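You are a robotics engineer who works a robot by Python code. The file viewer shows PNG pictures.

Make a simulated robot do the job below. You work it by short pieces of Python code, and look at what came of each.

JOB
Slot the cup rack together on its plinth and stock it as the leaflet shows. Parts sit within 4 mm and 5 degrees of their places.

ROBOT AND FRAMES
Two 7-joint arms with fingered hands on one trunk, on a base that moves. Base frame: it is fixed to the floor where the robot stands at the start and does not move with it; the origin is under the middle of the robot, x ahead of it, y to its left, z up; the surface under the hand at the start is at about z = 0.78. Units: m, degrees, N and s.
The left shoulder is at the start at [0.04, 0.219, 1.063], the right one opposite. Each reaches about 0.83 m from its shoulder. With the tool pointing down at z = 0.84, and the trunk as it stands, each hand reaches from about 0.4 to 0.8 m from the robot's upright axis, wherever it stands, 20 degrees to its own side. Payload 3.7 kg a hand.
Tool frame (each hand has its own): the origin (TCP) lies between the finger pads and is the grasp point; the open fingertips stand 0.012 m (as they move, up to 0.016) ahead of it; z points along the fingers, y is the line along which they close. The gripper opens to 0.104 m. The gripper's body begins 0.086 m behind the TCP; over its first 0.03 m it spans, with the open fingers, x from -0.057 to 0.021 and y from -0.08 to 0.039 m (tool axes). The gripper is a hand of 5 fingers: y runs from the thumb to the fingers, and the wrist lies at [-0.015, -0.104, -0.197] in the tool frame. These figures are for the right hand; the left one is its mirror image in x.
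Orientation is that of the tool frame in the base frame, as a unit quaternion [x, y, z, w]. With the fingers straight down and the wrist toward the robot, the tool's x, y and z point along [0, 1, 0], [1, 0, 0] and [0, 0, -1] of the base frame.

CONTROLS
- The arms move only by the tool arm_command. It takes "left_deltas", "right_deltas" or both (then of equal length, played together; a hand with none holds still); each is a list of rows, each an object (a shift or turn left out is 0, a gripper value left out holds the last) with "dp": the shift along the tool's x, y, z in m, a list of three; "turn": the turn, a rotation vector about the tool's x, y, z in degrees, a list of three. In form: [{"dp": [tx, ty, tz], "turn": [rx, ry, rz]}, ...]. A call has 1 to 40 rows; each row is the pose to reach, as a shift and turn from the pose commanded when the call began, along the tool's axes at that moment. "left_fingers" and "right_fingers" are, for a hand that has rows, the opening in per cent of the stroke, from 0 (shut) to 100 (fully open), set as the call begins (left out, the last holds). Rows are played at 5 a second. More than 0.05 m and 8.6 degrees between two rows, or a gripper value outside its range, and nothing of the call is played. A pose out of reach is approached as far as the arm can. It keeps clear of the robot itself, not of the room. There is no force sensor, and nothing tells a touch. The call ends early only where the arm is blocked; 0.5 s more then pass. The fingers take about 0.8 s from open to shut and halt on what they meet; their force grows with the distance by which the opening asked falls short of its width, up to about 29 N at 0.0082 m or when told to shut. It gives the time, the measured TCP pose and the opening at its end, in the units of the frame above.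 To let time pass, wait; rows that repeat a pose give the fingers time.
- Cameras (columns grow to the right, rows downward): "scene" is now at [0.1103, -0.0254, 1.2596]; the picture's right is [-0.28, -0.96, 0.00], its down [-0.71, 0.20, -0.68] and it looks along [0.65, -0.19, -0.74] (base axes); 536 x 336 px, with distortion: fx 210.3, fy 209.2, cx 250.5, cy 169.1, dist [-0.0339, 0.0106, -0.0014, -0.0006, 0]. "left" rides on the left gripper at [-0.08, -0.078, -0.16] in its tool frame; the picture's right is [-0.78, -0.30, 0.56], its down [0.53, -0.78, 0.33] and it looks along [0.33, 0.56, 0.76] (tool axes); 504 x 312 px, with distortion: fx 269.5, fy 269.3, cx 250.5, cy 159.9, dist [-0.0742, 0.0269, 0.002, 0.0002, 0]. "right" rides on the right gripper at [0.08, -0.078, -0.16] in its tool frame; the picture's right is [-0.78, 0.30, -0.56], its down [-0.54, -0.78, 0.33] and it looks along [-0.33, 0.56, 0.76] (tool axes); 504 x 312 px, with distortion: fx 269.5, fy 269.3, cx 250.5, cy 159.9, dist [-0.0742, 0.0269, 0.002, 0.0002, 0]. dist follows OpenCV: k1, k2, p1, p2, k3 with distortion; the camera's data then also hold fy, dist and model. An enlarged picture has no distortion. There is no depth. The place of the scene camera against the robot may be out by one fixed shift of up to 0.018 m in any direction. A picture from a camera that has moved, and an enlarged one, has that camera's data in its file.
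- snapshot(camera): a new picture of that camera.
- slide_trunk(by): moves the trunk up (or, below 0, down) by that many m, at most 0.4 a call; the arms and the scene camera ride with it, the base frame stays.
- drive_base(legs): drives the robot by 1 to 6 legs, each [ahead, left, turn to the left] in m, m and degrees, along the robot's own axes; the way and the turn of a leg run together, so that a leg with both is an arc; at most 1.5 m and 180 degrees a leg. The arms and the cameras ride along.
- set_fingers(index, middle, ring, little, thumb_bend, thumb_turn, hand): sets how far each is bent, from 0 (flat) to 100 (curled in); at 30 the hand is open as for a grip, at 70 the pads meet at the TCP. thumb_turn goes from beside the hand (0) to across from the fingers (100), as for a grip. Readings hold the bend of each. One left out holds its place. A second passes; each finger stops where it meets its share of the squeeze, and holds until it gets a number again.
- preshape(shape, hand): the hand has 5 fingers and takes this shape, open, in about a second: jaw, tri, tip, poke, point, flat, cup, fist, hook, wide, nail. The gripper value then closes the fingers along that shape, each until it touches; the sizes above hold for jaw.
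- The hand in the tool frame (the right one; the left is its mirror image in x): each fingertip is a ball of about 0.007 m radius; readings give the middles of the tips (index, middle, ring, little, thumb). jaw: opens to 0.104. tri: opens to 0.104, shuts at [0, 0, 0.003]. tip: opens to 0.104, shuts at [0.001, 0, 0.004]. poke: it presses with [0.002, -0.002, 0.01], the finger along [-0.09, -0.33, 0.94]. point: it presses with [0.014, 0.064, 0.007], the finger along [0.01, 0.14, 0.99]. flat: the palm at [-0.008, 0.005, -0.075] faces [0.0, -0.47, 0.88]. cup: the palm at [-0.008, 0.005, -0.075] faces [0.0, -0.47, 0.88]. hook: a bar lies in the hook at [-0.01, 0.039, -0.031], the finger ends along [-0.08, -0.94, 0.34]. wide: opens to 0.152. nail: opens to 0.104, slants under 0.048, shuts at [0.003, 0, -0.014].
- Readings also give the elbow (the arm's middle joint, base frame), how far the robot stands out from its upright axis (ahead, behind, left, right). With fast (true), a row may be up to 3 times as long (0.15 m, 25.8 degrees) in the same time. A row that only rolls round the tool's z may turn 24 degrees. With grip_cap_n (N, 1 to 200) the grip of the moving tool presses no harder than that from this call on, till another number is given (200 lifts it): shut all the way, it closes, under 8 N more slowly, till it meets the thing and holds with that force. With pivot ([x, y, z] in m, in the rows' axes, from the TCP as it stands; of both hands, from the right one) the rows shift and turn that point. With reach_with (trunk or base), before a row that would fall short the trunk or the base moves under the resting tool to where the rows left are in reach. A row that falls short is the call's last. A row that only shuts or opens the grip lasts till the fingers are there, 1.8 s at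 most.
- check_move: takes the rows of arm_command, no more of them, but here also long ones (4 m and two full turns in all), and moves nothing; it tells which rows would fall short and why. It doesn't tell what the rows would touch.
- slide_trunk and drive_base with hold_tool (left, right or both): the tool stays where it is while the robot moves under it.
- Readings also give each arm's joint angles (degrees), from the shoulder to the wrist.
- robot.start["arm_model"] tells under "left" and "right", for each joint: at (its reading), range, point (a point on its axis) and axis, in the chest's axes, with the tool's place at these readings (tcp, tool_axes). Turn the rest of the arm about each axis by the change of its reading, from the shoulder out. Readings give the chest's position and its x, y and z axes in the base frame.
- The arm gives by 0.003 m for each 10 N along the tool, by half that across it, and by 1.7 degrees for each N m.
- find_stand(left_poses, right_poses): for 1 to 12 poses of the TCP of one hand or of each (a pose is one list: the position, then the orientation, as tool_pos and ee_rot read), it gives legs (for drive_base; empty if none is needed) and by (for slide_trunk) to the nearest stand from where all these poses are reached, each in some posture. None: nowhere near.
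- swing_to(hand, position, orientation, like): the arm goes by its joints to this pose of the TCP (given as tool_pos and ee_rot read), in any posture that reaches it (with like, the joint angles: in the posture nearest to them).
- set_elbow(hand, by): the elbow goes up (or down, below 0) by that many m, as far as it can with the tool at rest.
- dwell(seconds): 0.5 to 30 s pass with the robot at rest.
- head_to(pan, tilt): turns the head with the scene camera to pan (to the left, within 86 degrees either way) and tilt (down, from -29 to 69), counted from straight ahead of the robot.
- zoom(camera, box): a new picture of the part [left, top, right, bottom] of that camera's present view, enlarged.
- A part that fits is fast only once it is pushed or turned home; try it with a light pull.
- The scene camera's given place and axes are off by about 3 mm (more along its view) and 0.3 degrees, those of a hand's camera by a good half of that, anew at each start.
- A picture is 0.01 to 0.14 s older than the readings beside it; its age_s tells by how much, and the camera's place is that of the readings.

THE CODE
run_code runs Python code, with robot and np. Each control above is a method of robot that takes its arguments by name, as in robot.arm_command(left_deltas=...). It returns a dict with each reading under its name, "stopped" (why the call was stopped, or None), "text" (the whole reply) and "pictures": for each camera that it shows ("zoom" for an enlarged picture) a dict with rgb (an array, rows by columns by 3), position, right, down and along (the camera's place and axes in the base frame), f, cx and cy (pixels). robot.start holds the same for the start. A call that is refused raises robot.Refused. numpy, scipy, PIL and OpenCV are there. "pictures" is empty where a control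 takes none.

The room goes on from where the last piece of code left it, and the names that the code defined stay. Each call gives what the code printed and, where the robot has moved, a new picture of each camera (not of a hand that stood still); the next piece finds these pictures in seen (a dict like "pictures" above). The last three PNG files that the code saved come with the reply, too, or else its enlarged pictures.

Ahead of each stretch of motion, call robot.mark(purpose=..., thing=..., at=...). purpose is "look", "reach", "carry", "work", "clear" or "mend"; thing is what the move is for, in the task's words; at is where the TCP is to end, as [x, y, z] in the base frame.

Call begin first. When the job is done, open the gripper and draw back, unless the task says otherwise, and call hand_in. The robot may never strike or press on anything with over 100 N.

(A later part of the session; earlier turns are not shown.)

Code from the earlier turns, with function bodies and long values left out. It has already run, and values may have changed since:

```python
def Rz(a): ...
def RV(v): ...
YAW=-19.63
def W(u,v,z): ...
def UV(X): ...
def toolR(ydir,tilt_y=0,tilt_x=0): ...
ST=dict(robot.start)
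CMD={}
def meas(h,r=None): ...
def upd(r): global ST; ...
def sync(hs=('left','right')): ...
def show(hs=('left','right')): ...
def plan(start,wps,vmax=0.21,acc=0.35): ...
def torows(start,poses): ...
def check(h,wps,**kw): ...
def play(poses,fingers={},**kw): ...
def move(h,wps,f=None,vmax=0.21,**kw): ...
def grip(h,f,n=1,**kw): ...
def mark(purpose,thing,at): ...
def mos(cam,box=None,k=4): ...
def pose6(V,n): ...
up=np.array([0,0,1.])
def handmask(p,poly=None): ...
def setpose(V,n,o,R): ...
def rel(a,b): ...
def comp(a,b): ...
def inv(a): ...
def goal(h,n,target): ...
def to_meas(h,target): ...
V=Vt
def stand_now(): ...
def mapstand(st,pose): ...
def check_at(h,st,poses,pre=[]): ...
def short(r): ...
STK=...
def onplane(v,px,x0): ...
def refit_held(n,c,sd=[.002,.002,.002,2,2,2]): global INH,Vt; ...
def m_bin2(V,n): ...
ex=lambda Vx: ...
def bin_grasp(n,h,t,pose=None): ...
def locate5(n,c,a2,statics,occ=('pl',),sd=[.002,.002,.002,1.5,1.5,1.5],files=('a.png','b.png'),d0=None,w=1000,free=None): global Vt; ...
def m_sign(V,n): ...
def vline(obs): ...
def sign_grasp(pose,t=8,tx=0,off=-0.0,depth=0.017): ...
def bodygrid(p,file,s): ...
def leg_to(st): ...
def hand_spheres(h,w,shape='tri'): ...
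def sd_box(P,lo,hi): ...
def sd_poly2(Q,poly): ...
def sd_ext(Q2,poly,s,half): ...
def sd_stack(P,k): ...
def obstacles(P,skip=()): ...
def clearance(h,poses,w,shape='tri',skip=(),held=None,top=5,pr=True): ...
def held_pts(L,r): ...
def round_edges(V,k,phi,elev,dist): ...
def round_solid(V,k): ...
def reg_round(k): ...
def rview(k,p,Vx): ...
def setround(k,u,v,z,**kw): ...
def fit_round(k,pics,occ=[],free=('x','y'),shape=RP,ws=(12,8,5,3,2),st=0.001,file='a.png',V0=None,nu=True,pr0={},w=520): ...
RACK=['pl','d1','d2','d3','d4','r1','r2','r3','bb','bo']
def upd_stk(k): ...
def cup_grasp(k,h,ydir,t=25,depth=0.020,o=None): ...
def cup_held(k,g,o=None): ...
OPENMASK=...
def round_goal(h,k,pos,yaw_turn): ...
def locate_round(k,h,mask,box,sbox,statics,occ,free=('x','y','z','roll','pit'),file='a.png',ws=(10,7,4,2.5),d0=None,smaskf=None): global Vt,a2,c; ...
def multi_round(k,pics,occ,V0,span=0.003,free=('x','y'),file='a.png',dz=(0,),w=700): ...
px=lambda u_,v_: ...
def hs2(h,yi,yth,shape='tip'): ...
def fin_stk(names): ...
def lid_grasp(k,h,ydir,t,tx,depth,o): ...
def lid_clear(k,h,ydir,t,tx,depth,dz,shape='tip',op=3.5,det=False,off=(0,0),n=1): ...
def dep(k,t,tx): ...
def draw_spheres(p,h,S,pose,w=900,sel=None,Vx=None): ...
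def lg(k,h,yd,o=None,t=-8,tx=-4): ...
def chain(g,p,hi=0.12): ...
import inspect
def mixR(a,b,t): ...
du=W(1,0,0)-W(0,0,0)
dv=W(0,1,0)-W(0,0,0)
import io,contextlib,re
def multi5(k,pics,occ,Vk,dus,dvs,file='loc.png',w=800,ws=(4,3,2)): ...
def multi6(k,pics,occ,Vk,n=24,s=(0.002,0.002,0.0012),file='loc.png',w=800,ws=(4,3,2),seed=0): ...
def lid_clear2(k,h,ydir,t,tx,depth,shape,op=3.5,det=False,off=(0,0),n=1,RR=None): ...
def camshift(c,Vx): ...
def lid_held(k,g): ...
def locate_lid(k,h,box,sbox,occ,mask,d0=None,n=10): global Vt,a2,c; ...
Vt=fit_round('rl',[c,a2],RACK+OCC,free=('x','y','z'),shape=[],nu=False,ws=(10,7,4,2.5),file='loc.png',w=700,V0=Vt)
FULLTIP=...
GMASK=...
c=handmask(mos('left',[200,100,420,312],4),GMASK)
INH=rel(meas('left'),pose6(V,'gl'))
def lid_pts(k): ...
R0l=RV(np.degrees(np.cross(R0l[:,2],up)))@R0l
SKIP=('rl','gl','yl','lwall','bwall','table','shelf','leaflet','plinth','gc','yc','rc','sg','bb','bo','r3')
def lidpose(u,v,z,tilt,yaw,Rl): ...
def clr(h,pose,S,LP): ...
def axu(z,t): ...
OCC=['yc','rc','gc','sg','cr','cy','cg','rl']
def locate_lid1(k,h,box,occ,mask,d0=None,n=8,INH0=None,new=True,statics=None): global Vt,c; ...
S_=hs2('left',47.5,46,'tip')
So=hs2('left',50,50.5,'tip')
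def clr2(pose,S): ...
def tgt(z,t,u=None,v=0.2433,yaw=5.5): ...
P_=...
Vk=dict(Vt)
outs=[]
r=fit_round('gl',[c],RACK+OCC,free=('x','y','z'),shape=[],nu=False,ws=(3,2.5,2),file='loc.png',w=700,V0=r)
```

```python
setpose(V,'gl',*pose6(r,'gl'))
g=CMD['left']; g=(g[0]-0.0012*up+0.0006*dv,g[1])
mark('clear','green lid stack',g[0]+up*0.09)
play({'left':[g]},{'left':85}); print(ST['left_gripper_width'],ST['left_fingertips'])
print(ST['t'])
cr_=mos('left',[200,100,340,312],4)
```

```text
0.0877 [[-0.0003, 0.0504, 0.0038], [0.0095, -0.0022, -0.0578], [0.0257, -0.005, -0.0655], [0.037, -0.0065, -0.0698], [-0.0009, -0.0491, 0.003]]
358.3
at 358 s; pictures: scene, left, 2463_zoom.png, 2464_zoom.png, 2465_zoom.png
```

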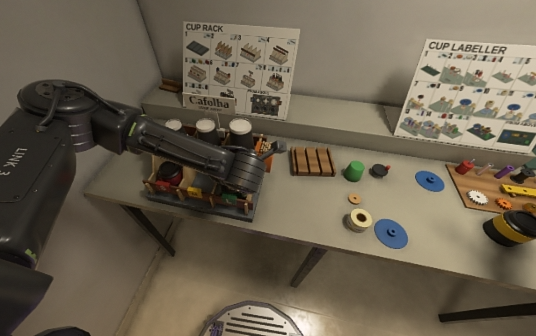

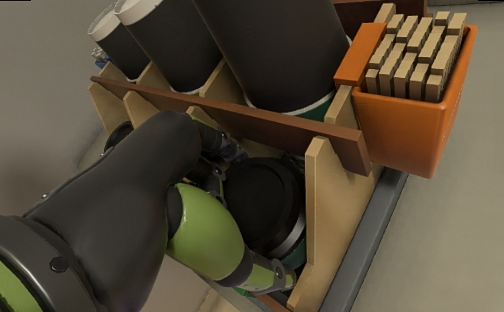

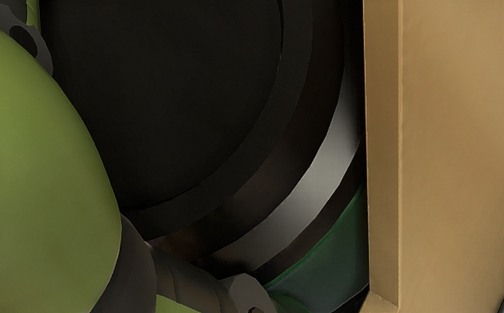

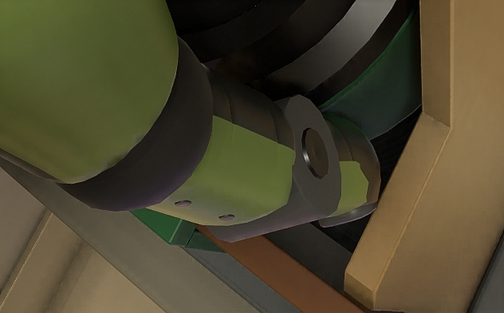

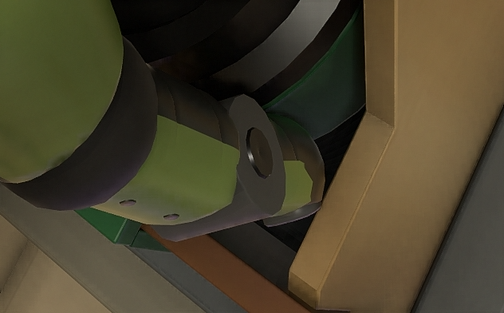

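```python
g=CMD['left']
move('left',[(g[0]+up*0.014+0.0003*dv,g[1],0.004,0.03),(g[0]+up*0.035-0.003*du-0.0015*dv,g[1],0.01,0.07),(g[0]+up*0.095-0.012*du-0.003*dv,g[1],0,0.12)]); show()
c=handmask(mos('left',[200,0,504,312],4),FULLTIP)
setpose(V,'gl',*lidpose(0.3897,0.2425,0.8036,0,5.5,R0l))
locate5(None,c,None,RACK+['cg'],occ=tuple(OCC)+('gl',),files=('a.png',))
Vt=fit_round('gl',[c],RACK+OCC,free=('x','y','z'),shape=[],nu=False,ws=(6,4,2.5),file='loc.png',w=700,V0=Vt)
```

```text
left uv [0.3786 0.2402 0.967 ] err mm [-0.9 -0.2 -0.9] deg [ 0.13 -0.12 -0.36] w 0.0917 q [99.6, 26.2, -104.5, 120.3, 60.2, -103.6, 140.9] elb [0.24 0.46 1.22] bend [35.0, 93.0, 95.0, 96.0, 35.0, 98.0]
right uv [ 0.4405 -0.5276  0.9479] err mm [-0.9  1.   0.9] deg [-0.08  0.14  0.27] w 0.0778 q [112.2, 92.7, -118.4, 82.9, 66.2, -47.6, 48.6] elb [ 0.03 -0.44  1.17] bend [41.0, 41.0, 95.0, 96.0, 40.0, 99.0]
t 360.3 base [-0.0598  0.0942] 4.63 chest [-0.0579  0.0905  1.1757] out [0.497, 0.335, 0.405, 0.726]
[('left', 'pl', 45, 0.98), ('left', 'd2', 9, 0.67), ('left', 'd3', 108, 0.94), ('left', 'd4', 165, 0.85), ('left', 'r1', 27, 0.93), ('left', 'r2', 77, 0.87), ('left', 'r3', 24, 1.0), ('left', 'bo', 108, 0.59), ('left', 'cg', 33, 0.7)]
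left shift [ 1.5 -0.6  0.8] [-0.07 -0.09 -0.01]
[(157, 0.82)]
gl [0.3904 0.2429 0.8042] yaw 5.5 roll 0.0 pit 0.0
at 360 s; pictures: scene, left, a.png, loc.png
```

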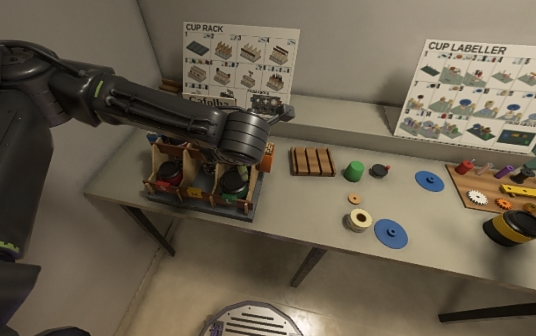

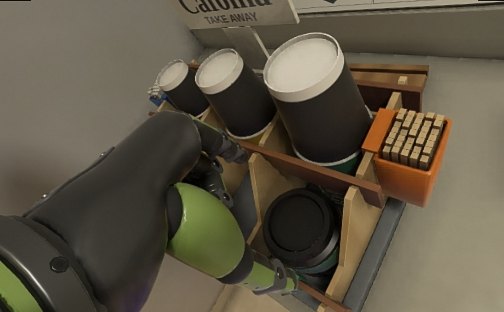

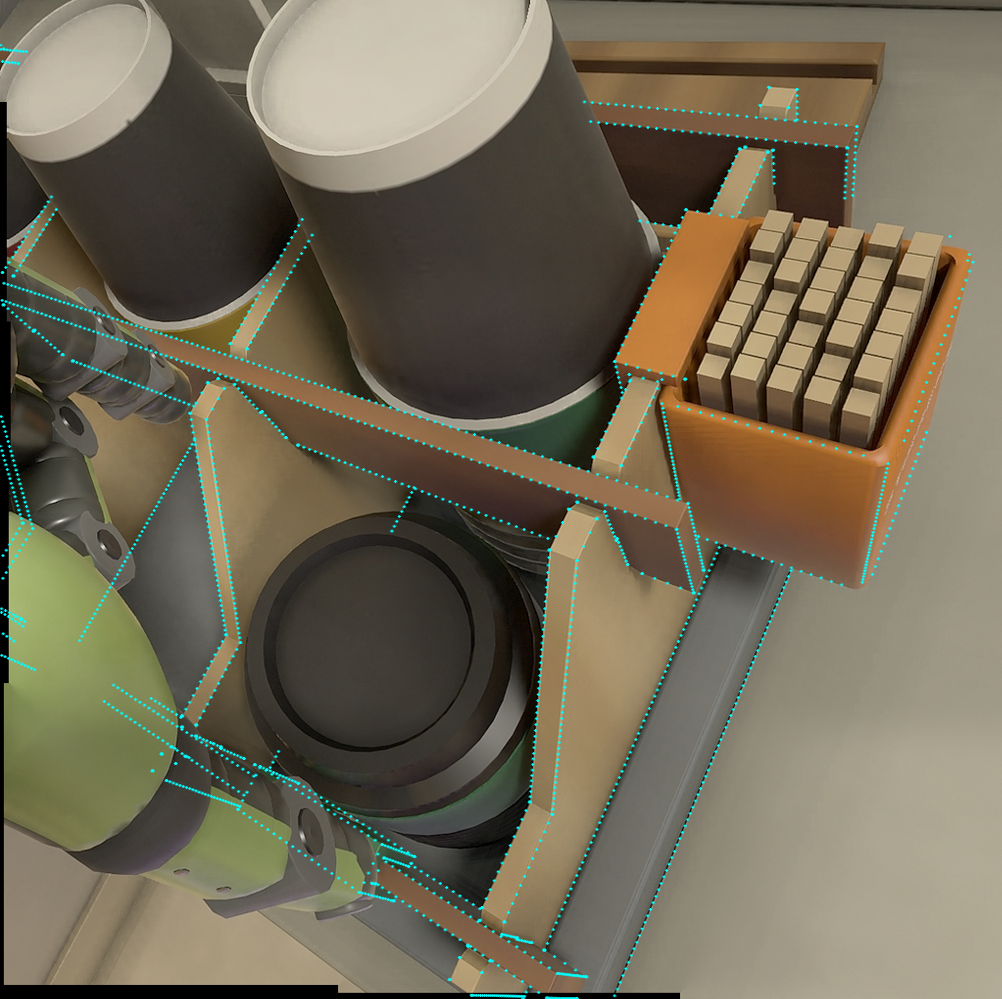

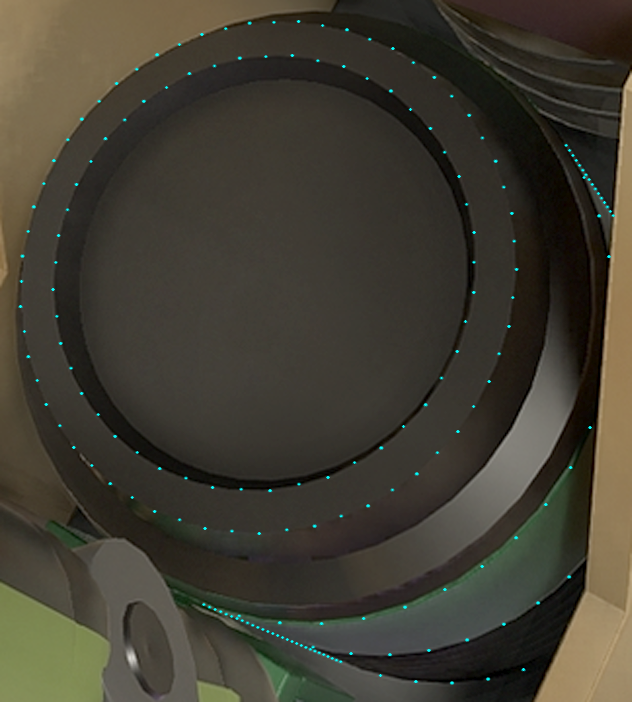

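```python
setpose(V,'gl',*pose6(Vt,'gl')); upd_stk('gl'); STKsave=dict(STK)
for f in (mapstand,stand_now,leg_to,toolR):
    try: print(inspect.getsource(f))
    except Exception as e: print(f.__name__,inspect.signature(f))
print(stand_now())
gY=lg('yl','right',-40); pY=lg('yl','right',-47,o=W(0.388,0.3435,0.804))
for st in [(-0.0598,0.0942,4.63),(-0.0598,0.0942,15),(-0.0598,0.0942,22),(-0.0598,0.0942,28),(-0.04,0.14,15),(-0.04,0.14,20),(-0.04,0.14,25),(-0.03,0.17,15),(-0.03,0.17,20)]:
    mid=(W(0.37,0.0,1.03),mixR(gY[1],pY[1],0.5))
    r=check_at('right',st,[mid,(pY[0]+up*0.14-0.025*du,pY[1]),(pY[0]+up*0.06,pY[1]),pY,(pY[0]+up*0.1,pY[1])],pre=[(CMD['right'][0]+up*0.03,CMD['right'][1])])
    print(st,short(r))
print({j['name'] if 'name' in j else i:j['range'] for i,j in enumerate(robot.start['arm_model']['right']['joints'])} if 'joints' in robot.start['arm_model']['right'] else robot.start['arm_model']['right'].keys())
```

```text
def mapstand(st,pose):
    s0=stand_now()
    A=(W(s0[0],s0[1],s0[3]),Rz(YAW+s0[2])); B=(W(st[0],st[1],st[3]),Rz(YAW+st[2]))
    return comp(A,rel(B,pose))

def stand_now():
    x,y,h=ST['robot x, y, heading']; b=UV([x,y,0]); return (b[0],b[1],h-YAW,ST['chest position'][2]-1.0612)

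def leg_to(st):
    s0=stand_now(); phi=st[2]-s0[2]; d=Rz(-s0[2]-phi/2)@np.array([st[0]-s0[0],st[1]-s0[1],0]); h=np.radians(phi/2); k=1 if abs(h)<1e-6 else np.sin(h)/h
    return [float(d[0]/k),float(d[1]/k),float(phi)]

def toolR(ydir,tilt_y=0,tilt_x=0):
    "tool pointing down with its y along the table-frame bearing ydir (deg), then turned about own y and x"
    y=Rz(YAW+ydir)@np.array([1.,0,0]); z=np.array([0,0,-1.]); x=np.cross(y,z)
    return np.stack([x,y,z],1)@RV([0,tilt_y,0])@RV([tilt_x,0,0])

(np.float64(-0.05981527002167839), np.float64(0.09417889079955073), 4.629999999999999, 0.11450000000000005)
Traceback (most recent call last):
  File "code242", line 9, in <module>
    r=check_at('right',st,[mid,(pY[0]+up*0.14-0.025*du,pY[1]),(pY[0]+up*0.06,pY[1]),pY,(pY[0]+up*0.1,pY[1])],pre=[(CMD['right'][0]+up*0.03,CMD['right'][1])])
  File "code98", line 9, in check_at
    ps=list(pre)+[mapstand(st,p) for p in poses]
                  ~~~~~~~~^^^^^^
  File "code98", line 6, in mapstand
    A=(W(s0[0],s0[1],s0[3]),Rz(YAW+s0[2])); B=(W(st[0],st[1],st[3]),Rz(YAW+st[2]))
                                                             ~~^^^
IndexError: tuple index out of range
at 360 s; pictures: none, as the robot has not moved
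```

```python
zt=stand_now()[3]
for st in [(-0.0598,0.0942,4.63),(-0.0598,0.0942,15),(-0.0598,0.0942,22),(-0.0598,0.0942,28),(-0.04,0.14,15),(-0.04,0.14,20),(-0.04,0.14,25),(-0.06,0.17,10),(-0.06,0.17,15),(-0.06,0.17,20)]:
    mid=(W(0.37,0.0,1.03),mixR(gY[1],pY[1],0.5))
    r=check_at('right',st+(zt,),[mid,(pY[0]+up*0.14-0.025*du,pY[1]),(pY[0]+up*0.06,pY[1]),pY,(pY[0]+up*0.1,pY[1])],pre=[(CMD['right'][0]+up*0.03,CMD['right'][1])])
    print(st,short(r))
am=robot.start['arm_model']['right']; print(type(am), am.keys() if isinstance(am,dict) else len(am))
print(am)
```

```text
(-0.0598, 0.0942, 4.63) right hand would fall short: row 3, 4, 5, 6 (row 3: the arm would meet the other arm; short by 0.279 m and 2.0 degrees; no clear posture reaches the l
(-0.0598, 0.0942, 15) right hand would fall short: row 3, 4, 5, 6 (row 3: the arm would meet the other arm; short by 0.221 m and 2.0 degrees; no clear posture reaches the l
(-0.0598, 0.0942, 22) right hand would fall short: row 3, 4, 5, 6 (row 3: the arm would meet the other arm; short by 0.181 m and 1.0 degrees; the last pose is in reach with
(-0.0598, 0.0942, 28) right hand would fall short: row 2, 3, 4, 5, 6 (row 2: joint 4 at its end (1 is at the shoulder); short by 0.049 m and 3.0 degrees; another posture of
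(-0.04, 0.14, 15) right hand would fall short: row 3, 4, 5, 6 (row 3: the arm would meet the other arm; short by 0.179 m and 2.0 degrees; the last pose is in reach with
(-0.04, 0.14, 20) right hand would fall short: row 2, 3, 4, 5, 6 (row 2: joint 4 at its end (1 is at the shoulder); short by 0.079 m and 3.0 degrees; the last pose is i
(-0.04, 0.14, 25) right hand would fall short: row 2, 3, 4, 5, 6 (row 2: joint 4 at its end (1 is at the shoulder); short by 0.096 m and 6.0 degrees; the last pose is i
(-0.06, 0.17, 10) right hand would fall short: row 3, 4, 5, 6 (row 3: the arm would meet the other arm; short by 0.176 m and 2.0 degrees; the last pose is in reach with
(-0.06, 0.17, 15) right hand would fall short: row 3, 4, 5, 6 (row 3: the arm would meet the other arm; short by 0.149 m and 2.0 degrees; the last pose is in reach with
(-0.06, 0.17, 20) right hand would fall short: row 2, 3, 4, 5, 6 (row 2: joint 4 at its end (1 is at the shoulder); short by 0.036 m and 2.0 degrees; the last pose is i
<class 'dict'> dict_keys(['at', 'range', 'point', 'axis', 'slides', 'tcp', 'tool_axes'])
{'at': [92.13, 46.9, -46.01, 105.69, -109.05, 111.38, -133.93], 'range': [[-66.0, 170.0], [-23.0, 147.0], [-147.0, 147.0], [2.0, 144.0], [-164.0, 164.0], [-115.0, 115.0], [-172.0, 172.0]], 'point': [[0.038, -0.1507, 0.0006], [0.038, -0.2192, 0.0006], [0.103, -0.2887, 0.0032], [0.2646, -0.441, 0.0234], [0.308, -0.3895, 0.0915], [0.3667, -0.256, 0.227], [0.3999, -0.256, 0.1832]], 'axis': [[0.0, -1.0, -0.0001], [0.0389, 0.0001, -0.9992], [0.6828, -0.7301, 0.0265], [-0.5347, -0.4746, 0.6991], [0.2946, 0.6707, 0.6807], [-0.5741, 0.6936, -0.435], [0.6039, 0.0, -0.7971]], 'slides': [False, False, False, False, False, False, False], 'tcp': [0.4716, -0.241, 0.0301], 'tool_axes': [[-0.0001, 1.0, -0.0001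], [1.0, 0.0001, 0.0026], [0.0026, -0.0001, -1.0]]}
at 360 s; pictures: scene
```

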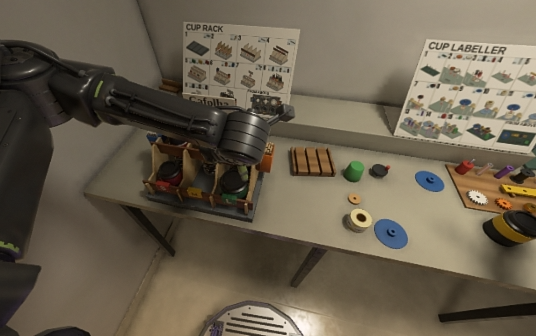

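```python
HAND='right'
c=handmask(mos('right',[110,170,290,312],4),OPENMASK)
r=fit_round('yl',[c],[],free=('x','y','z'),shape=[],nu=False,ws=(12,8,5,3,2),file='yl0.png',w=600)
L0=CMD['left']
def baserel(a,l,z,st=None):
    st=st or stand_now(); h=np.radians(st[2]); return W(st[0]+a*np.cos(h)-l*np.sin(h),st[1]+a*np.sin(h)+l*np.cos(h),z)
for (a,l,z,y) in [(0.32,0.36,0.88,5),(0.30,0.36,0.84,20),(0.33,0.34,0.88,20),(0.34,0.33,0.90,5),(0.30,0.40,0.86,10)]:
    Lr=(baserel(a,l,z),toolR(y,0,0))
    wl=[(W(0.31,0.30,0.985),mixR(L0[1],Lr[1],0.3),0.04),(Lr[0],Lr[1])]
    ps=plan(L0,wl); r_=robot.check_move(left_deltas=torows(L0,ps)); print((a,l,z,y),np.round(UV(Lr[0]),3),short(r_),clearance('left',[L0]+ps,0.09,'tip',top=2,pr=False))
```

```text
[(170, 0.9)]
yl [ 0.4403 -0.5271  0.7775] yaw 0.0 roll 0.0 pit 0.0
(0.32, 0.36, 0.88, 5) [0.23  0.479 0.88 ] left hand would fall short: row 5, 6, 7, 8, 9, 10, 11 (row 5: joint 4 at its end (1 is at the shoulder); short by 0.017 m and 3.0 degrees; another pos [(31.3, 'd3', 'row 0.0', (-1, 52, 4)), (33.9, 'r2', 'row 0.0', (-1, 52, 4))]
(0.3, 0.36, 0.84, 20) [0.21  0.477 0.84 ] left hand would fall short: row 6, 7, 8, 9, 10, 11, 12 (row 6: joint 4 at its end (1 is at the shoulder); short by 0.04 m and 4.0 degrees; another pos [(31.3, 'd3', 'row 0.0', (-1, 52, 4)), (33.9, 'r2', 'row 0.0', (-1, 52, 4))]
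(0.33, 0.34, 0.88, 20) [0.242 0.46  0.88 ] left hand would fall short: row 5, 6, 7, 8, 9, 10 (row 5: joint 4 at its end (1 is at the shoulder); short by 0.011 m and 1.0 degrees; another posture [(31.3, 'd3', 'row 0.0', (-1, 52, 4)), (33.9, 'r2', 'row 0.0', (-1, 52, 4))]
(0.34, 0.33, 0.9, 5) [0.252 0.451 0.9  ] left hand would fall short: row 5, 6, 7, 8, 9, 10 (row 5: joint 4 at its end (1 is at the shoulder); short by 0.018 m and 3.0 degrees; another posture [(31.3, 'd3', 'row 0.0', (-1, 52, 4)), (33.9, 'r2', 'row 0.0', (-1, 52, 4))]
(0.3, 0.4, 0.86, 10) [0.207 0.517 0.86 ] left hand would fall short: row 5, 6, 7, 8, 9, 10, 11, 12 (row 5: joint 4 at its end (1 is at the shoulder); short by 0.018 m and 2.0 degrees; another [(31.3, 'd3', 'row 0.0', (-1, 52, 4)), (33.9, 'r2', 'row 0.0', (-1, 52, 4))]
at 360 s; pictures: scene, yl0.png
```

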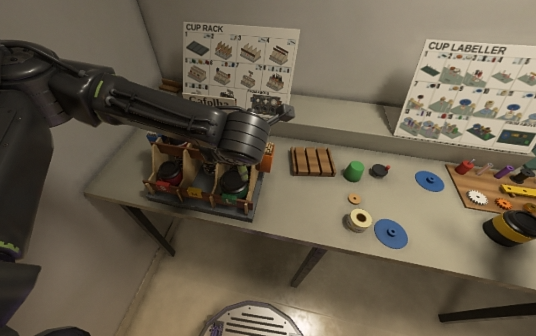

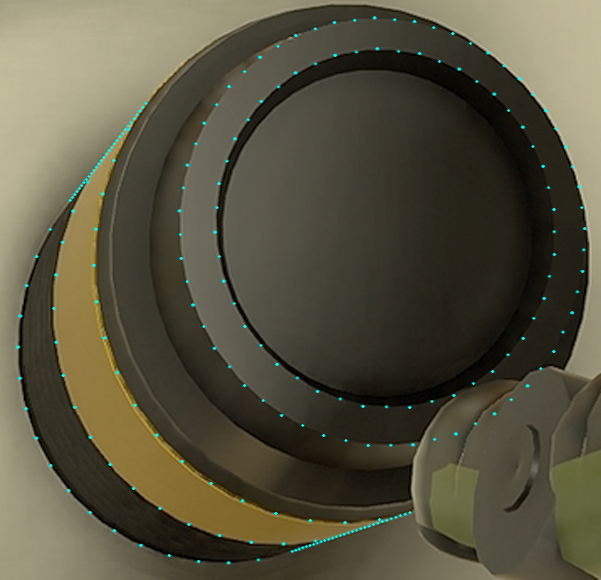

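```python
setpose(V,'yl',*pose6(r,'yl')); upd_stk('yl')
for (e,y) in [((0.26,0.50,0.88),15),((0.24,0.49,0.85),15),((0.25,0.47,0.86),5)]:
    Lr=(W(*e),toolR(y,0,0))
    wl=[(W(0.345,0.38,0.975),mixR(L0[1],Lr[1],0.5),0.06),(Lr[0],Lr[1])]
    ps=plan(L0,wl); r_=robot.check_move(left_deltas=torows(L0,ps)); print(e,y,len(ps),short(r_),clearance('left',[L0]+ps,0.09,'tip',top=4,pr=False))
```

```text
(0.26, 0.5, 0.88) 15 11 OK [(19.4, 'd1', 'row 9.7', (-1, 52, 4)), (23.4, 'r1', 'row 10.0', (-1, 52, 4)), (30.6, 'd3', 'row 1.0', (-1, 52, 4)), (31.0, 'rl', 'row 7.7', (-1, 52, 4))]
(0.24, 0.49, 0.85) 15 11 OK [(14.8, 'd1', 'row 8.7', (-1, 52, 4)), (17.5, 'cr', 'row 8.0', (-1, 52, 4)), (20.7, 'r1', 'row 8.3', (-1, 52, 4)), (24.7, 'rl', 'row 7.3', (-1, 52, 4))]
(0.25, 0.47, 0.86) 5 11 OK [(11.6, 'cr', 'row 8.7', (-1, 52, 4)), (18.1, 'r1', 'row 9.0', (-1, 52, 4)), (20.0, 'rl', 'row 7.7', (-1, 52, 4)), (21.9, 'd1', 'row 11.0', (-4, 59, -13))]
at 360 s; pictures: scene
```

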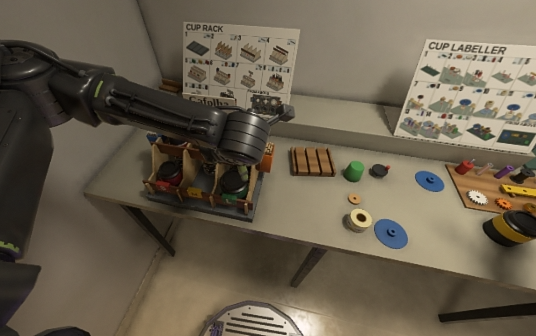

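```python
Lr=(W(0.24,0.50,0.875),toolR(15,0,0))
wl=[(W(0.338,0.385,0.975),mixR(L0[1],Lr[1],0.5),0.06),(Lr[0],Lr[1])]
psl=plan(L0,wl); r_=robot.check_move(left_deltas=torows(L0,psl)); cl=clearance('left',[L0]+psl,0.09,'tip',top=3)
assert short(r_)=='OK' and cl[0][0]>15
gY=lid_grasp('yl','right',-40,-8,-4,dep('yl',-8,-4)+0.001,pose6(V,'yl')[0])
mark('reach','yellow lid stack',gY[0])
upd(robot.preshape(shape='tip',hand='right'))
gc_=to_meas('right',gY)
psr=plan(CMD['right'],[(gc_[0]+up*0.035,gc_[1],0.01,0.08),(gc_[0],gc_[1],0,0.06)])
play({'left':psl,'right':psr},{'right':93}); show()
mir=lambda M:[(501-x,y) for x,y in M]
c=handmask(mos('right',[100,100,320,312],4),mir(FULLTIP))
r=fit_round('yl',[c],[],free=('x','y','z'),shape=[],nu=False,ws=(10,7,4,2),file='yl0.png',w=600)
o,R=pose6(r,'yl'); m=meas('right'); pin=(o+up*(0.0826-dep('yl',-8,-4))-m[0])@m[1]; print('axis at pinch height, tool frame',(pin*1000).round(1)); print(ST['right_fingertips'])
```

```text
[(27.9, 'd1', 'row 9.0', (-1, 52, 4)), (30.6, 'd3', 'row 1.0', (-1, 52, 4)), (33.9, 'r2', 'row 0.0', (-1, 52, 4))]
left uv [0.2383 0.5001 0.8762] err mm [-1.7  0.1  1.2] deg [-0.1   0.05  0.01] w 0.0917 q [96.4, 102.0, -120.4, 136.3, 37.5, -52.6, 62.8] elb [-0.12  0.62  1.16] bend [35.0, 93.0, 95.0, 96.0, 35.0, 98.0]
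right uv [ 0.4381 -0.5262  0.8438] err mm [-2.2  1.9  0.2] deg [ 0.14 -0.07  0.07] w 0.0942 q [98.0, 86.0, -127.3, 76.8, 61.0, -27.4, 65.0] elb [ 0.07 -0.43  1.16] bend [34.0, 93.0, 95.0, 96.0, 35.0, 98.0]
t 364.6 base [-0.0598  0.0942] 4.63 chest [-0.0601  0.0911  1.1725] out [0.491, 0.338, 0.602, 0.724]
[(36, 0.86)]
yl [ 0.4403 -0.5296  0.7766] yaw 0.0 roll 0.0 pit 0.0
axis at pinch height, tool frame [-1.6  3.6  3.1]
[[-0.0005, 0.0499, 0.0057], [-0.0093, -0.0042, -0.0471], [-0.0249, -0.0074, -0.0553], [-0.0369, -0.0075, -0.0618], [0.0004, -0.0561, 0.0018]]
at 365 s; pictures: scene, right, left, yl0.png
```

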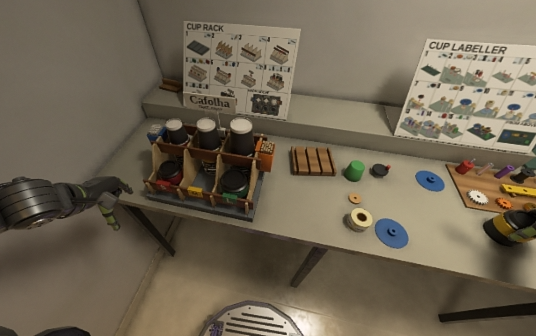

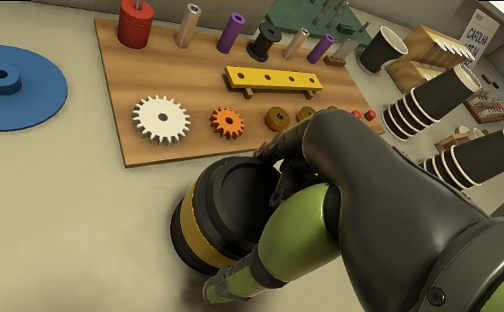

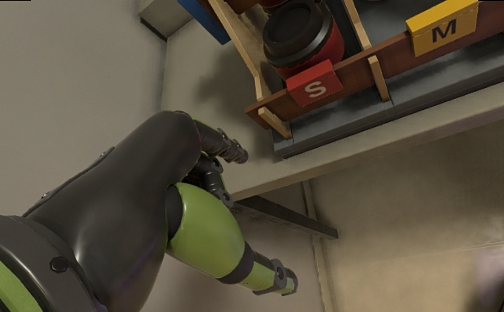

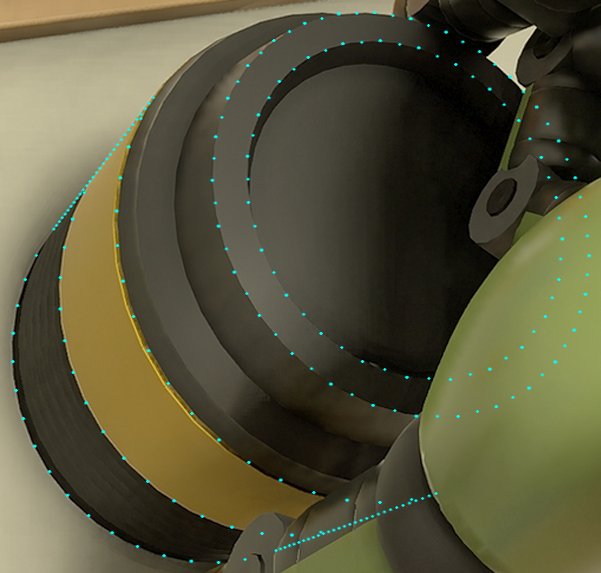

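```python
c=handmask(mos('right',[100,100,320,312],4),FULLTIP)
r=fit_round('yl',[c],[],free=('x','y','z'),shape=[],nu=False,ws=(6,4,2),file='yl0.png',w=600,V0=r)
o,R=pose6(r,'yl'); m=meas('right'); pin=(o+up*(0.0826-dep('yl',-8,-4))-m[0])@m[1]; print('axis at pinch height, tool frame',(pin*1000).round(1))
assert abs(pin[0])<0.004 and abs(pin[1])<0.006 and 0<pin[2]<0.006
g=CMD['right']; d=m[1]@np.array([pin[0],pin[1]+0.0005,0]); d[2]=0
play({'right':[(g[0]+d,g[1])]},{})
grip('right',0,grip_cap_n=8); show(); print(ST['right_fingertips'])
c=handmask(mos('right',[100,100,320,312],4),GMASK)
r=fit_round('yl',[c],[],free=('x','y','z','roll','pit'),shape=[],nu=False,ws=(10,7,4,2),file='yl.png',w=600,V0=r)
setpose(V,'yl',*pose6(r,'yl')); INH=rel(meas('right'),pose6(V,'yl')); print(INH[0])
```

```text
[(191, 0.81)]
yl [ 0.4402 -0.5294  0.7769] yaw 0.0 roll 0.0 pit 0.0
axis at pinch height, tool frame [-1.5  3.4  2.8]
left uv [0.2382 0.5001 0.876 ] err mm [-1.8  0.1  1. ] deg [-0.    0.    0.01] w 0.0917 q [96.4, 102.0, -120.4, 136.3, 37.5, -52.6, 62.8] elb [-0.12  0.62  1.16] bend [35.0, 93.0, 95.0, 96.0, 35.0, 98.0]
right uv [ 0.4414 -0.5294  0.8444] err mm [-0.9  2.4  0.8] deg [ 0.14 -0.07  0.07] w 0.0845 q [97.7, 85.4, -127.3, 75.5, 62.7, -26.8, 63.5] elb [ 0.07 -0.43  1.17] bend [37.0, 94.0, 96.0, 97.0, 42.0, 99.0]
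t 366.2 base [-0.0598  0.0942] 4.63 chest [-0.06    0.091   1.1726] out [0.49, 0.338, 0.602, 0.728]
[[-0.0003, 0.0466, 0.0064], [-0.0092, -0.004, -0.0499], [-0.0245, -0.0077, -0.0567], [-0.0354, -0.0077, -0.0645], [-0.0008, -0.0431, 0.0035]]
[(75, 0.53)]
yl [ 0.4456 -0.5321  0.7737] yaw 0.0 roll -0.84 pit -3.47
[-0.0096  0.      0.0703]
at 366 s; pictures: scene, right, yl0.png, yl.png
```

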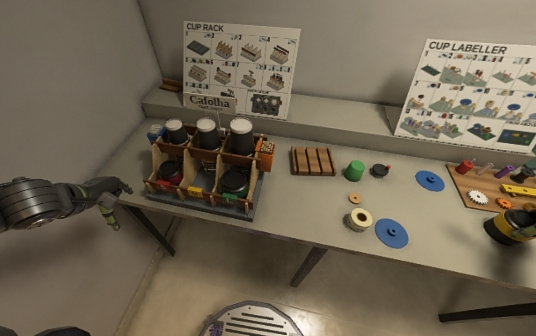

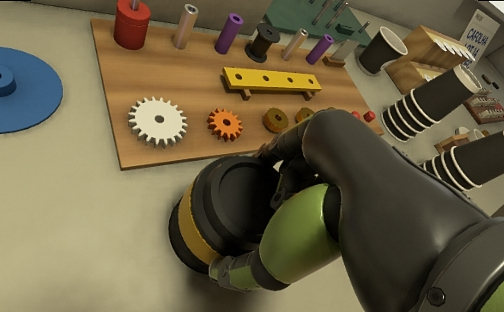

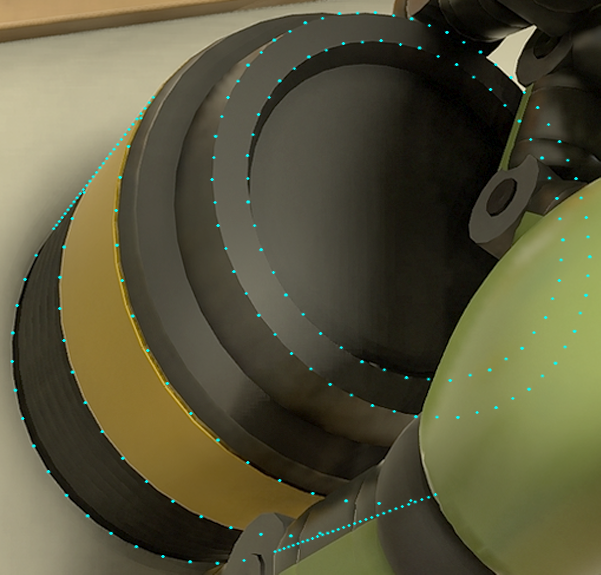

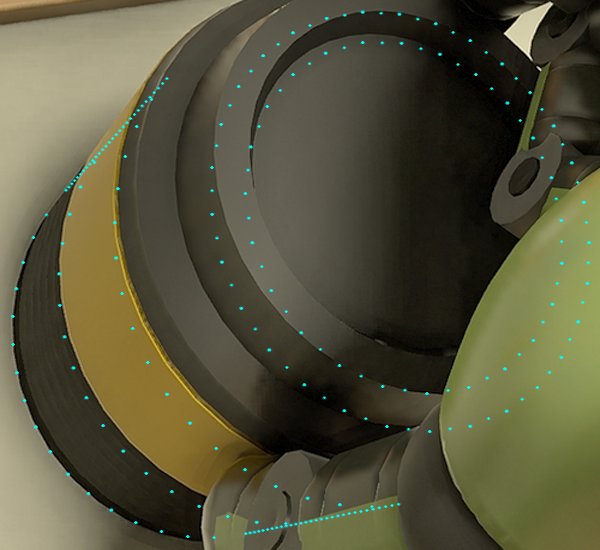

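```python
m=meas('right'); V0=dict(V); o=m[0]+m[1]@np.array([0,0.003,0.003])-up*(0.0826-dep('yl',-8,-4)); o[2]=0.777
setpose(V0,'yl',o,Rz(YAW))
r=fit_round('yl',[c],[],free=('x','y','z'),shape=[],nu=False,ws=(8,5,3,2),file='tmp.png',w=100,V0=V0)
r=multi6('yl',[c],[],r,n=8,s=(0.001,0.001,0.001),w=600)
setpose(V,'yl',*pose6(r,'yl')); INH=rel(meas('right'),pose6(V,'yl')); print(INH[0])
o,R=pose6(V,'yl'); print('pinch',((o+R[:,2]*(0.0826-dep('yl',-8,-4))-m[0])@m[1]*1000).round(1))
pY=round_goal('right','yl',W(0.388,0.3435,0.804),-7)
for st in [(-0.0598,0.0942,4.63),(-0.0598,0.0942,15),(-0.0598,0.0942,20),(-0.0598,0.0942,25),(-0.0598,0.0942,30),(-0.04,0.14,15),(-0.04,0.14,20),(-0.04,0.14,25),(-0.06,0.17,10),(-0.06,0.17,15),(-0.06,0.17,20)]:
    mid=(W(0.44,0.0,1.0),mixR(gY[1],pY[1],0.5))
    r_=check_at('right',st+(zt,),[mid,(pY[0]+up*0.14-0.025*du,pY[1]),(pY[0]+up*0.06,pY[1]),pY,(pY[0]+up*0.1,pY[1])],pre=[(CMD['right'][0]+up*0.13,CMD['right'][1])])
    print(st,short(r_))
```

```text
[(175, 0.83)]
yl [ 0.4443 -0.5306  0.7785] yaw 0.0 roll 0.0 pit 0.0
155 [(175, 0.78)] [ 0.4443 -0.5305  0.779 ] [ 0.4441 -0.5304  0.8616]
154 [(175, 0.79)] [ 0.4443 -0.5305  0.779 ] [ 0.4441 -0.5304  0.8616]
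154 [(175, 0.79)] [ 0.4443 -0.5305  0.7789] [ 0.4441 -0.5304  0.8615]
154 [(175, 0.79)] [ 0.4443 -0.5305  0.7789] [ 0.4441 -0.5304  0.8615]
[(175, 0.79)]
yl [ 0.4443 -0.5305  0.7789] yaw -0.0 roll -0.08 pit -0.11
[-0.0085 -0.0016  0.065 ]
pinch [0.7 2.7 1.7]
(-0.0598, 0.0942, 4.63) right hand would fall short: row 3, 4, 5, 6 (row 3: joint 2, 6 at its end (1 is at the shoulder); short by 0.063 m and 0.0 degrees; no clear posture r
(-0.0598, 0.0942, 15) right hand would fall short: row 3, 4, 5, 6 (row 3: joint 2, 6 at its end (1 is at the shoulder); short by 0.004 m and 0.0 degrees; no clear posture r
(-0.0598, 0.0942, 20) OK
(-0.0598, 0.0942, 25) OK
(-0.0598, 0.0942, 30) OK
(-0.04, 0.14, 15) OK
(-0.04, 0.14, 20) OK
(-0.04, 0.14, 25) OK
(-0.06, 0.17, 10) OK
(-0.06, 0.17, 15) OK
(-0.06, 0.17, 20) OK
at 366 s; pictures: scene, tmp.png, loc.png
```

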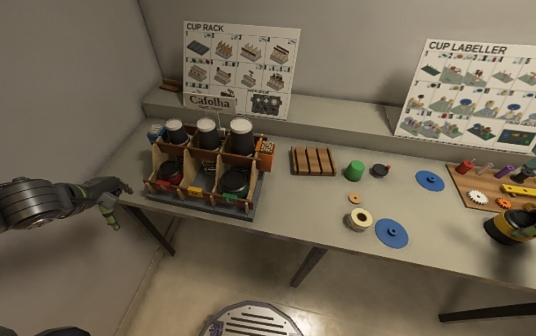

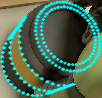

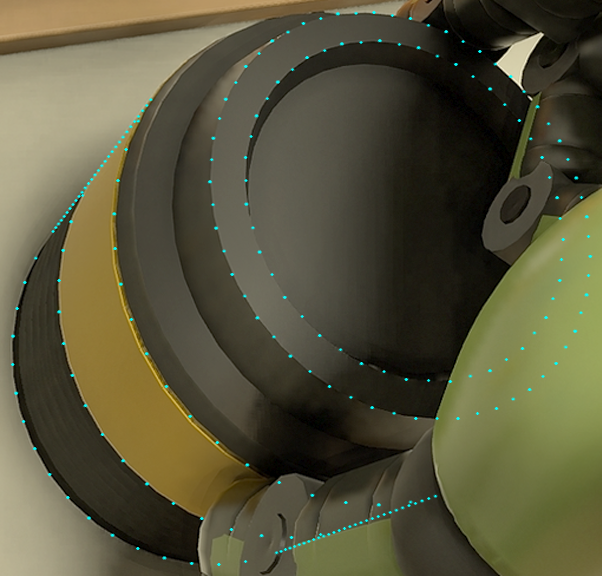

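```python
g0=CMD['right']; held=lid_held('yl',meas('right'))
w2=[(g0[0]+up*0.012,g0[1],0.004,0.04),(g0[0]+up*0.13,g0[1],0.05,0.15),(W(0.40,-0.40,1.0),Rz(-14)@g0[1])]
ps=plan(g0,w2); clearance('right',[g0]+ps,0.076,'tip',skip=('yl',),held=held,top=3); r_=check('right',w2)
st=(-0.0598,0.0942,27,zt)
r2_=check_at('right',st,[(W(0.40,0.05,1.01),Rz(3)@pY[1]),(pY[0]+up*0.14-0.025*du,pY[1]),(pY[0]+up*0.06,pY[1]),pY,(pY[0]+up*0.1,pY[1])],pre=[(w[0],w[1]) for w in w2]); print(short(r2_))
assert short(r_)=='OK' and short(r2_)=='OK'
mark('carry','yellow lid stack',pY[0])
move('right',w2,grip_cap_n=8); show(); print(ST['right_fingertips'])
```

```text
[(-1.0, 'table', 'row 0.0', 'held'), (224.7, 'shelf', 'row 0.0', (4, 52, -13)), (438.7, 'bwall', 'row 0.7', (4, 52, -13))]
11 every row is in reach
right fingertips at the last pose, as now bent (base frame): [[0.255, -0.554, 0.998], [0.224, -0.506, 1.047], [0.207, -0.508, 1.053], [0.195, -0.509, 1.058], [0.231, -0.468, 0.994]]
OK
left uv [0.2398 0.5013 0.8752] err mm [-0.2  1.3  0.2] deg [-0.1   0.05  0.01] w 0.0917 q [96.4, 101.9, -120.4, 136.2, 37.4, -52.5, 62.8] elb [-0.12  0.62  1.16] bend [35.0, 93.0, 95.0, 96.0, 35.0, 98.0]
right uv [ 0.3982 -0.3986  1.0007] err mm [-1.8  1.4  0.7] deg [-0.17 -0.18  0.08] w 0.0838 q [107.5, 94.2, -104.0, 115.6, 50.3, -80.4, 85.9] elb [ 0.02 -0.44  1.17] bend [37.0, 100.0, 100.0, 100.0, 42.0, 99.0]
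t 369.1 base [-0.0598  0.0942] 4.63 chest [-0.0602  0.0914  1.1725] out [0.449, 0.338, 0.603, 0.599]
[[0.0005, 0.0462, 0.0058], [-0.009, -0.0027, -0.059], [-0.0248, -0.0035, -0.0654], [-0.0368, -0.0053, -0.0713], [-0.0008, -0.0431, 0.0035]]
at 369 s; pictures: scene, right
```

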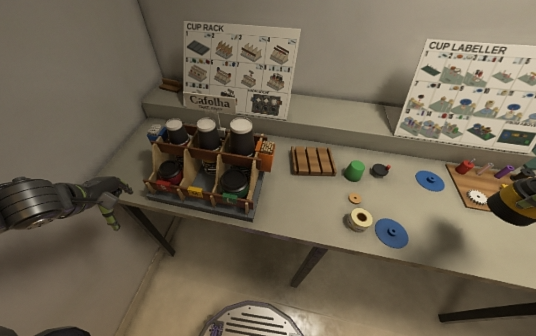

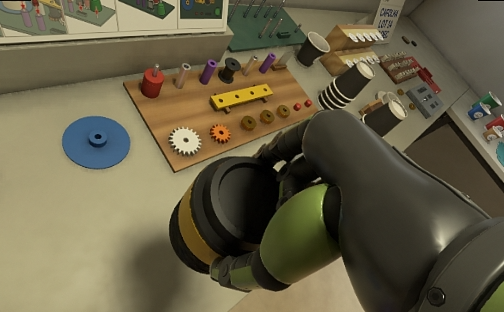

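```python
upd(robot.drive_base(legs=[[0,0,22.4]])); sync(); show(); print(ST['stopped'],stand_now())
setpose(V,'yl',*comp(meas('right'),INH))
a2=mos('scene',[180,110,380,240],6)
locate5(None,None,a2,RACK,occ=tuple(OCC)+('gl',),files=())
```

```text
left uv [0.0572 0.584  0.8767] err mm [0. 0. 0.] deg [0. 0. 0.] w 0.0917 q [96.4, 102.0, -120.5, 136.2, 37.4, -52.5, 62.8] elb [-0.31  0.56  1.16] bend [35.0, 93.0, 95.0, 96.0, 35.0, 98.0]
right uv [ 0.5528 -0.1822  1.0012] err mm [0. 0. 0.] deg [0. 0. 0.] w 0.0837 q [107.5, 94.2, -104.0, 115.6, 50.3, -80.4, 85.8] elb [ 0.22 -0.37  1.17] bend [37.0, 100.0, 100.0, 100.0, 42.0, 99.0]
t 370.8 base [-0.0626  0.0921] 27.73 chest [-0.0601  0.0914  1.1725] out [0.449, 0.338, 0.602, 0.599]
None (np.float64(-0.06258753478718031), np.float64(0.09212839133113905), 27.729999999999997, 0.11130000000000018)
[('scene', 'pl', 114, 0.69), ('scene', 'd1', 74, 0.97), ('scene', 'd2', 87, 0.86), ('scene', 'd3', 98, 0.96), ('scene', 'd4', 86, 0.78), ('scene', 'r1', 107, 0.96), ('scene', 'r2', 134, 0.87), ('scene', 'r3', 36, 0.97), ('scene', 'bb', 37, 0.57), ('scene', 'bo', 50, 0.72)]
scene shift [-1.  -1.2  0.1] [-0.05  0.01  0.02]
at 371 s; pictures: scene, right, left, 2563_zoom.png, 2564_zoom.png, 2565_zoom.png
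```

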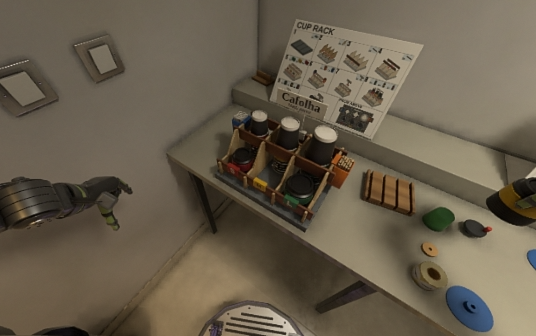

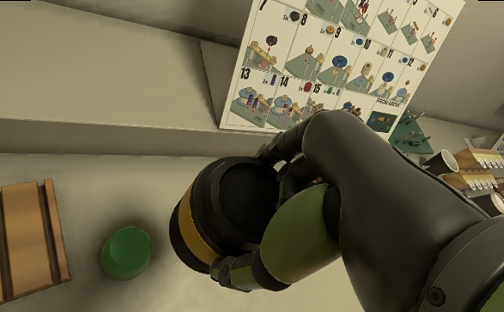

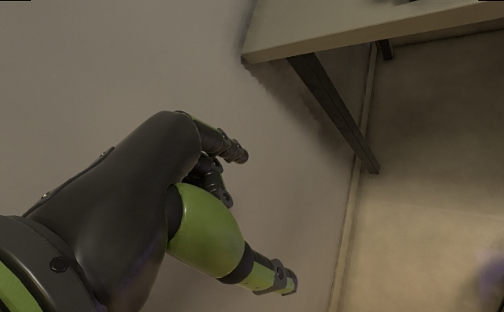

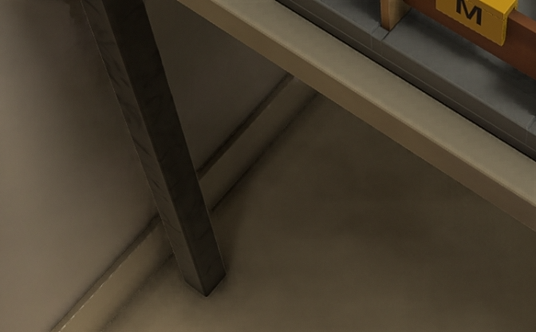

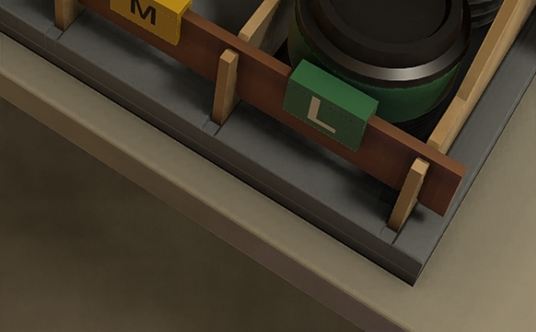

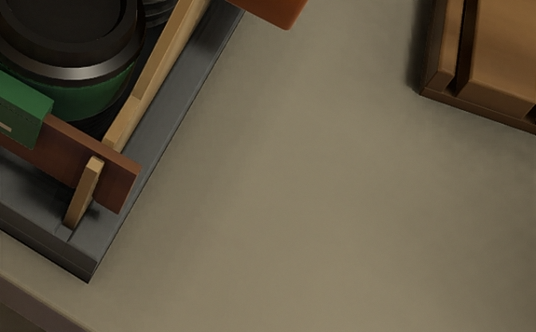

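```python
Ryl=pose6(V,'yl')[1]; Ryl=RV(np.degrees(np.cross(Ryl[:,2],up)))@Ryl
m=meas('right'); yd=np.degrees(np.arctan2(*(UV(m[1][:,1])[[1,0]]))); print('ydir now',yd)
SKIP=('rl','gl','yl','lwall','bwall','table','shelf','leaflet','plinth','sg','bb','bo','r3')
S_=hs2('right',46.3,43.1,'tip'); So=hs2('right',49.5,47.5,'tip')
for y in (-45,-47,-49):
    print(y)
    for z,u in ((0.84,0.3893),(0.805,0.388)): print('  ',z,clr2(lidpose(u,0.3435,z,0,y-yd,Ryl),S_))
    print('   open',clr2(lidpose(0.388,0.3435,0.805,0,y-yd,Ryl),So))
YW=-47.5-yd
g0=CMD['right']; held=lid_held('yl',m)
gA=goal('right','yl',lidpose(0.385,0.06,0.95,0,YW+4,Ryl)); gB=goal('right','yl',lidpose(0.362,0.335,0.94,0,YW,Ryl))
gC=goal('right','yl',lidpose(0.384,0.3435,0.915,0,YW,Ryl)); gH=goal('right','yl',lidpose(0.386,0.3435,0.888,0,YW,Ryl)); gF=goal('right','yl',lidpose(0.388,0.3435,0.804,0,YW,Ryl))
w2=[(gA[0],gA[1],0.1),(gB[0],gB[1],0.02),(gC[0],gC[1],0.008,0.08),(gH[0],gH[1],0,0.05)]
ps=plan(g0,w2); clearance('right',[g0]+ps,0.076,'tip',skip=('yl',),held=held,top=7); check('right',w2+[(gF[0],gF[1]),(gF[0]+up*0.1,gF[1])])
```

```text
ydir now -31.775927678231106
-45
   0.84 [(1.8, 'r2'), (5.1, 'd3'), (23.1, 'yc'), (26.8, 'cy')]
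   0.805 [(3.3, 'r1'), (3.4, 'r2'), (5.1, 'd3'), (5.1, 'cy')]
   open [(0.3, 'r1'), (2.3, 'r2'), (3.6, 'd2'), (4.0, 'd3')]
-47
   0.84 [(2.9, 'r2'), (4.0, 'd3'), (24.6, 'yc'), (27.5, 'cy')]
   0.805 [(4.0, 'd3'), (4.4, 'r1'), (4.5, 'r2'), (5.6, 'd2')]
   open [(1.5, 'r1'), (2.4, 'd2'), (2.8, 'd3'), (3.4, 'r2')]
-49
   0.84 [(3.0, 'd3'), (4.1, 'r2'), (26.1, 'yc'), (26.8, 'd2')]
   0.805 [(3.0, 'd3'), (4.6, 'd2'), (5.5, 'r1'), (5.7, 'r2')]
   open [(1.3, 'd2'), (1.8, 'd3'), (2.7, 'r1'), (4.6, 'r2')]
[(7.1, 'r2', 'row 21.0', 'held'), (8.6, 'd2', 'row 21.0', 'held'), (8.6, 'd3', 'row 21.0', 'held'), (16.4, 'd4', 'row 12.0', 'held'), (19.6, 'yc', 'row 21.0', 'held'), (22.3, 'cy', 'row 21.0', 'held'), (24.8, 'gl', 'row 21.0', 'held')]
30 every row is in reach
right fingertips at the last pose, as now bent (base frame): [[0.499, 0.152, 0.966], [0.461, 0.194, 1.025], [0.445, 0.189, 1.03], [0.433, 0.186, 1.033], [0.464, 0.234, 0.963]]
at 371 s; pictures: scene
```

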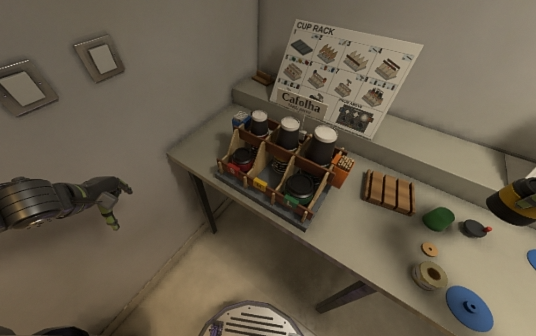

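```python
mark('carry','yellow lid stack',gF[0])
move('right',w2,grip_cap_n=8); show(); print(ST['right_fingertips'])
OCC=['yc','rc','gc','sg','cr','cy','cg','rl','gl']
locate_lid1('yl','right',[0,0,304,312],OCC,GMASK,n=8)
```

```text
left uv [0.058  0.5874 0.874 ] err mm [ 0.8  3.5 -2.7] deg [ 0.03  0.11 -0.  ] w 0.0917 q [97.1, 101.7, -121.8, 136.2, 36.5, -52.5, 63.5] elb [-0.31  0.56  1.16] bend [35.0, 93.0, 95.0, 96.0, 35.0, 98.0]
right uv [0.3842 0.3441 0.9528] err mm [ 0.8 -0.8 -0.7] deg [-0.03 -0.07  0.01] w 0.0812 q [93.0, -7.1, -101.5, 70.6, 70.5, -112.4, 151.6] elb [0.33 0.11 1.19] bend [39.0, 100.0, 100.0, 100.0, 43.0, 100.0]
t 375.9 base [-0.0626  0.0921] 27.63 chest [-0.0604  0.0955  1.1762] out [0.532, 0.335, 0.606, 0.276]
[[0.0, 0.0455, 0.0063], [-0.009, -0.0027, -0.059], [-0.0248, -0.0035, -0.0654], [-0.0368, -0.0053, -0.0713], [-0.0008, -0.0431, 0.0035]]
[('right', 'pl', 38, 0.92), ('right', 'd1', 2, 1.0), ('right', 'd2', 208, 0.89), ('right', 'd3', 33, 1.0), ('right', 'r1', 10, 0.9), ('right', 'r2', 74, 0.92), ('right', 'r3', 25, 0.96)]
right shift [ 1.6  1.  -1.2] [ 0.02  0.02 -0.01]
147 [(167, 0.78)] [0.3878 0.3443 0.887 ] [0.3875 0.3455 0.9695]
147 [(167, 0.78)] [0.3878 0.3444 0.8871] [0.3875 0.3456 0.9697]
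147 [(166, 0.78)] [0.3878 0.3444 0.8871] [0.3875 0.3456 0.9697]
147 [(166, 0.78)] [0.3878 0.3444 0.887 ] [0.3875 0.3455 0.9696]
[(166, 0.78)]
yl [0.3878 0.3444 0.8871] yaw -6.72 roll -0.81 pit -0.29
top [0.3875 0.3456 0.9697] INH [-0.0084 -0.0025  0.0639]
at 376 s; pictures: scene, right, a.png, tmp.png, loc.png
```

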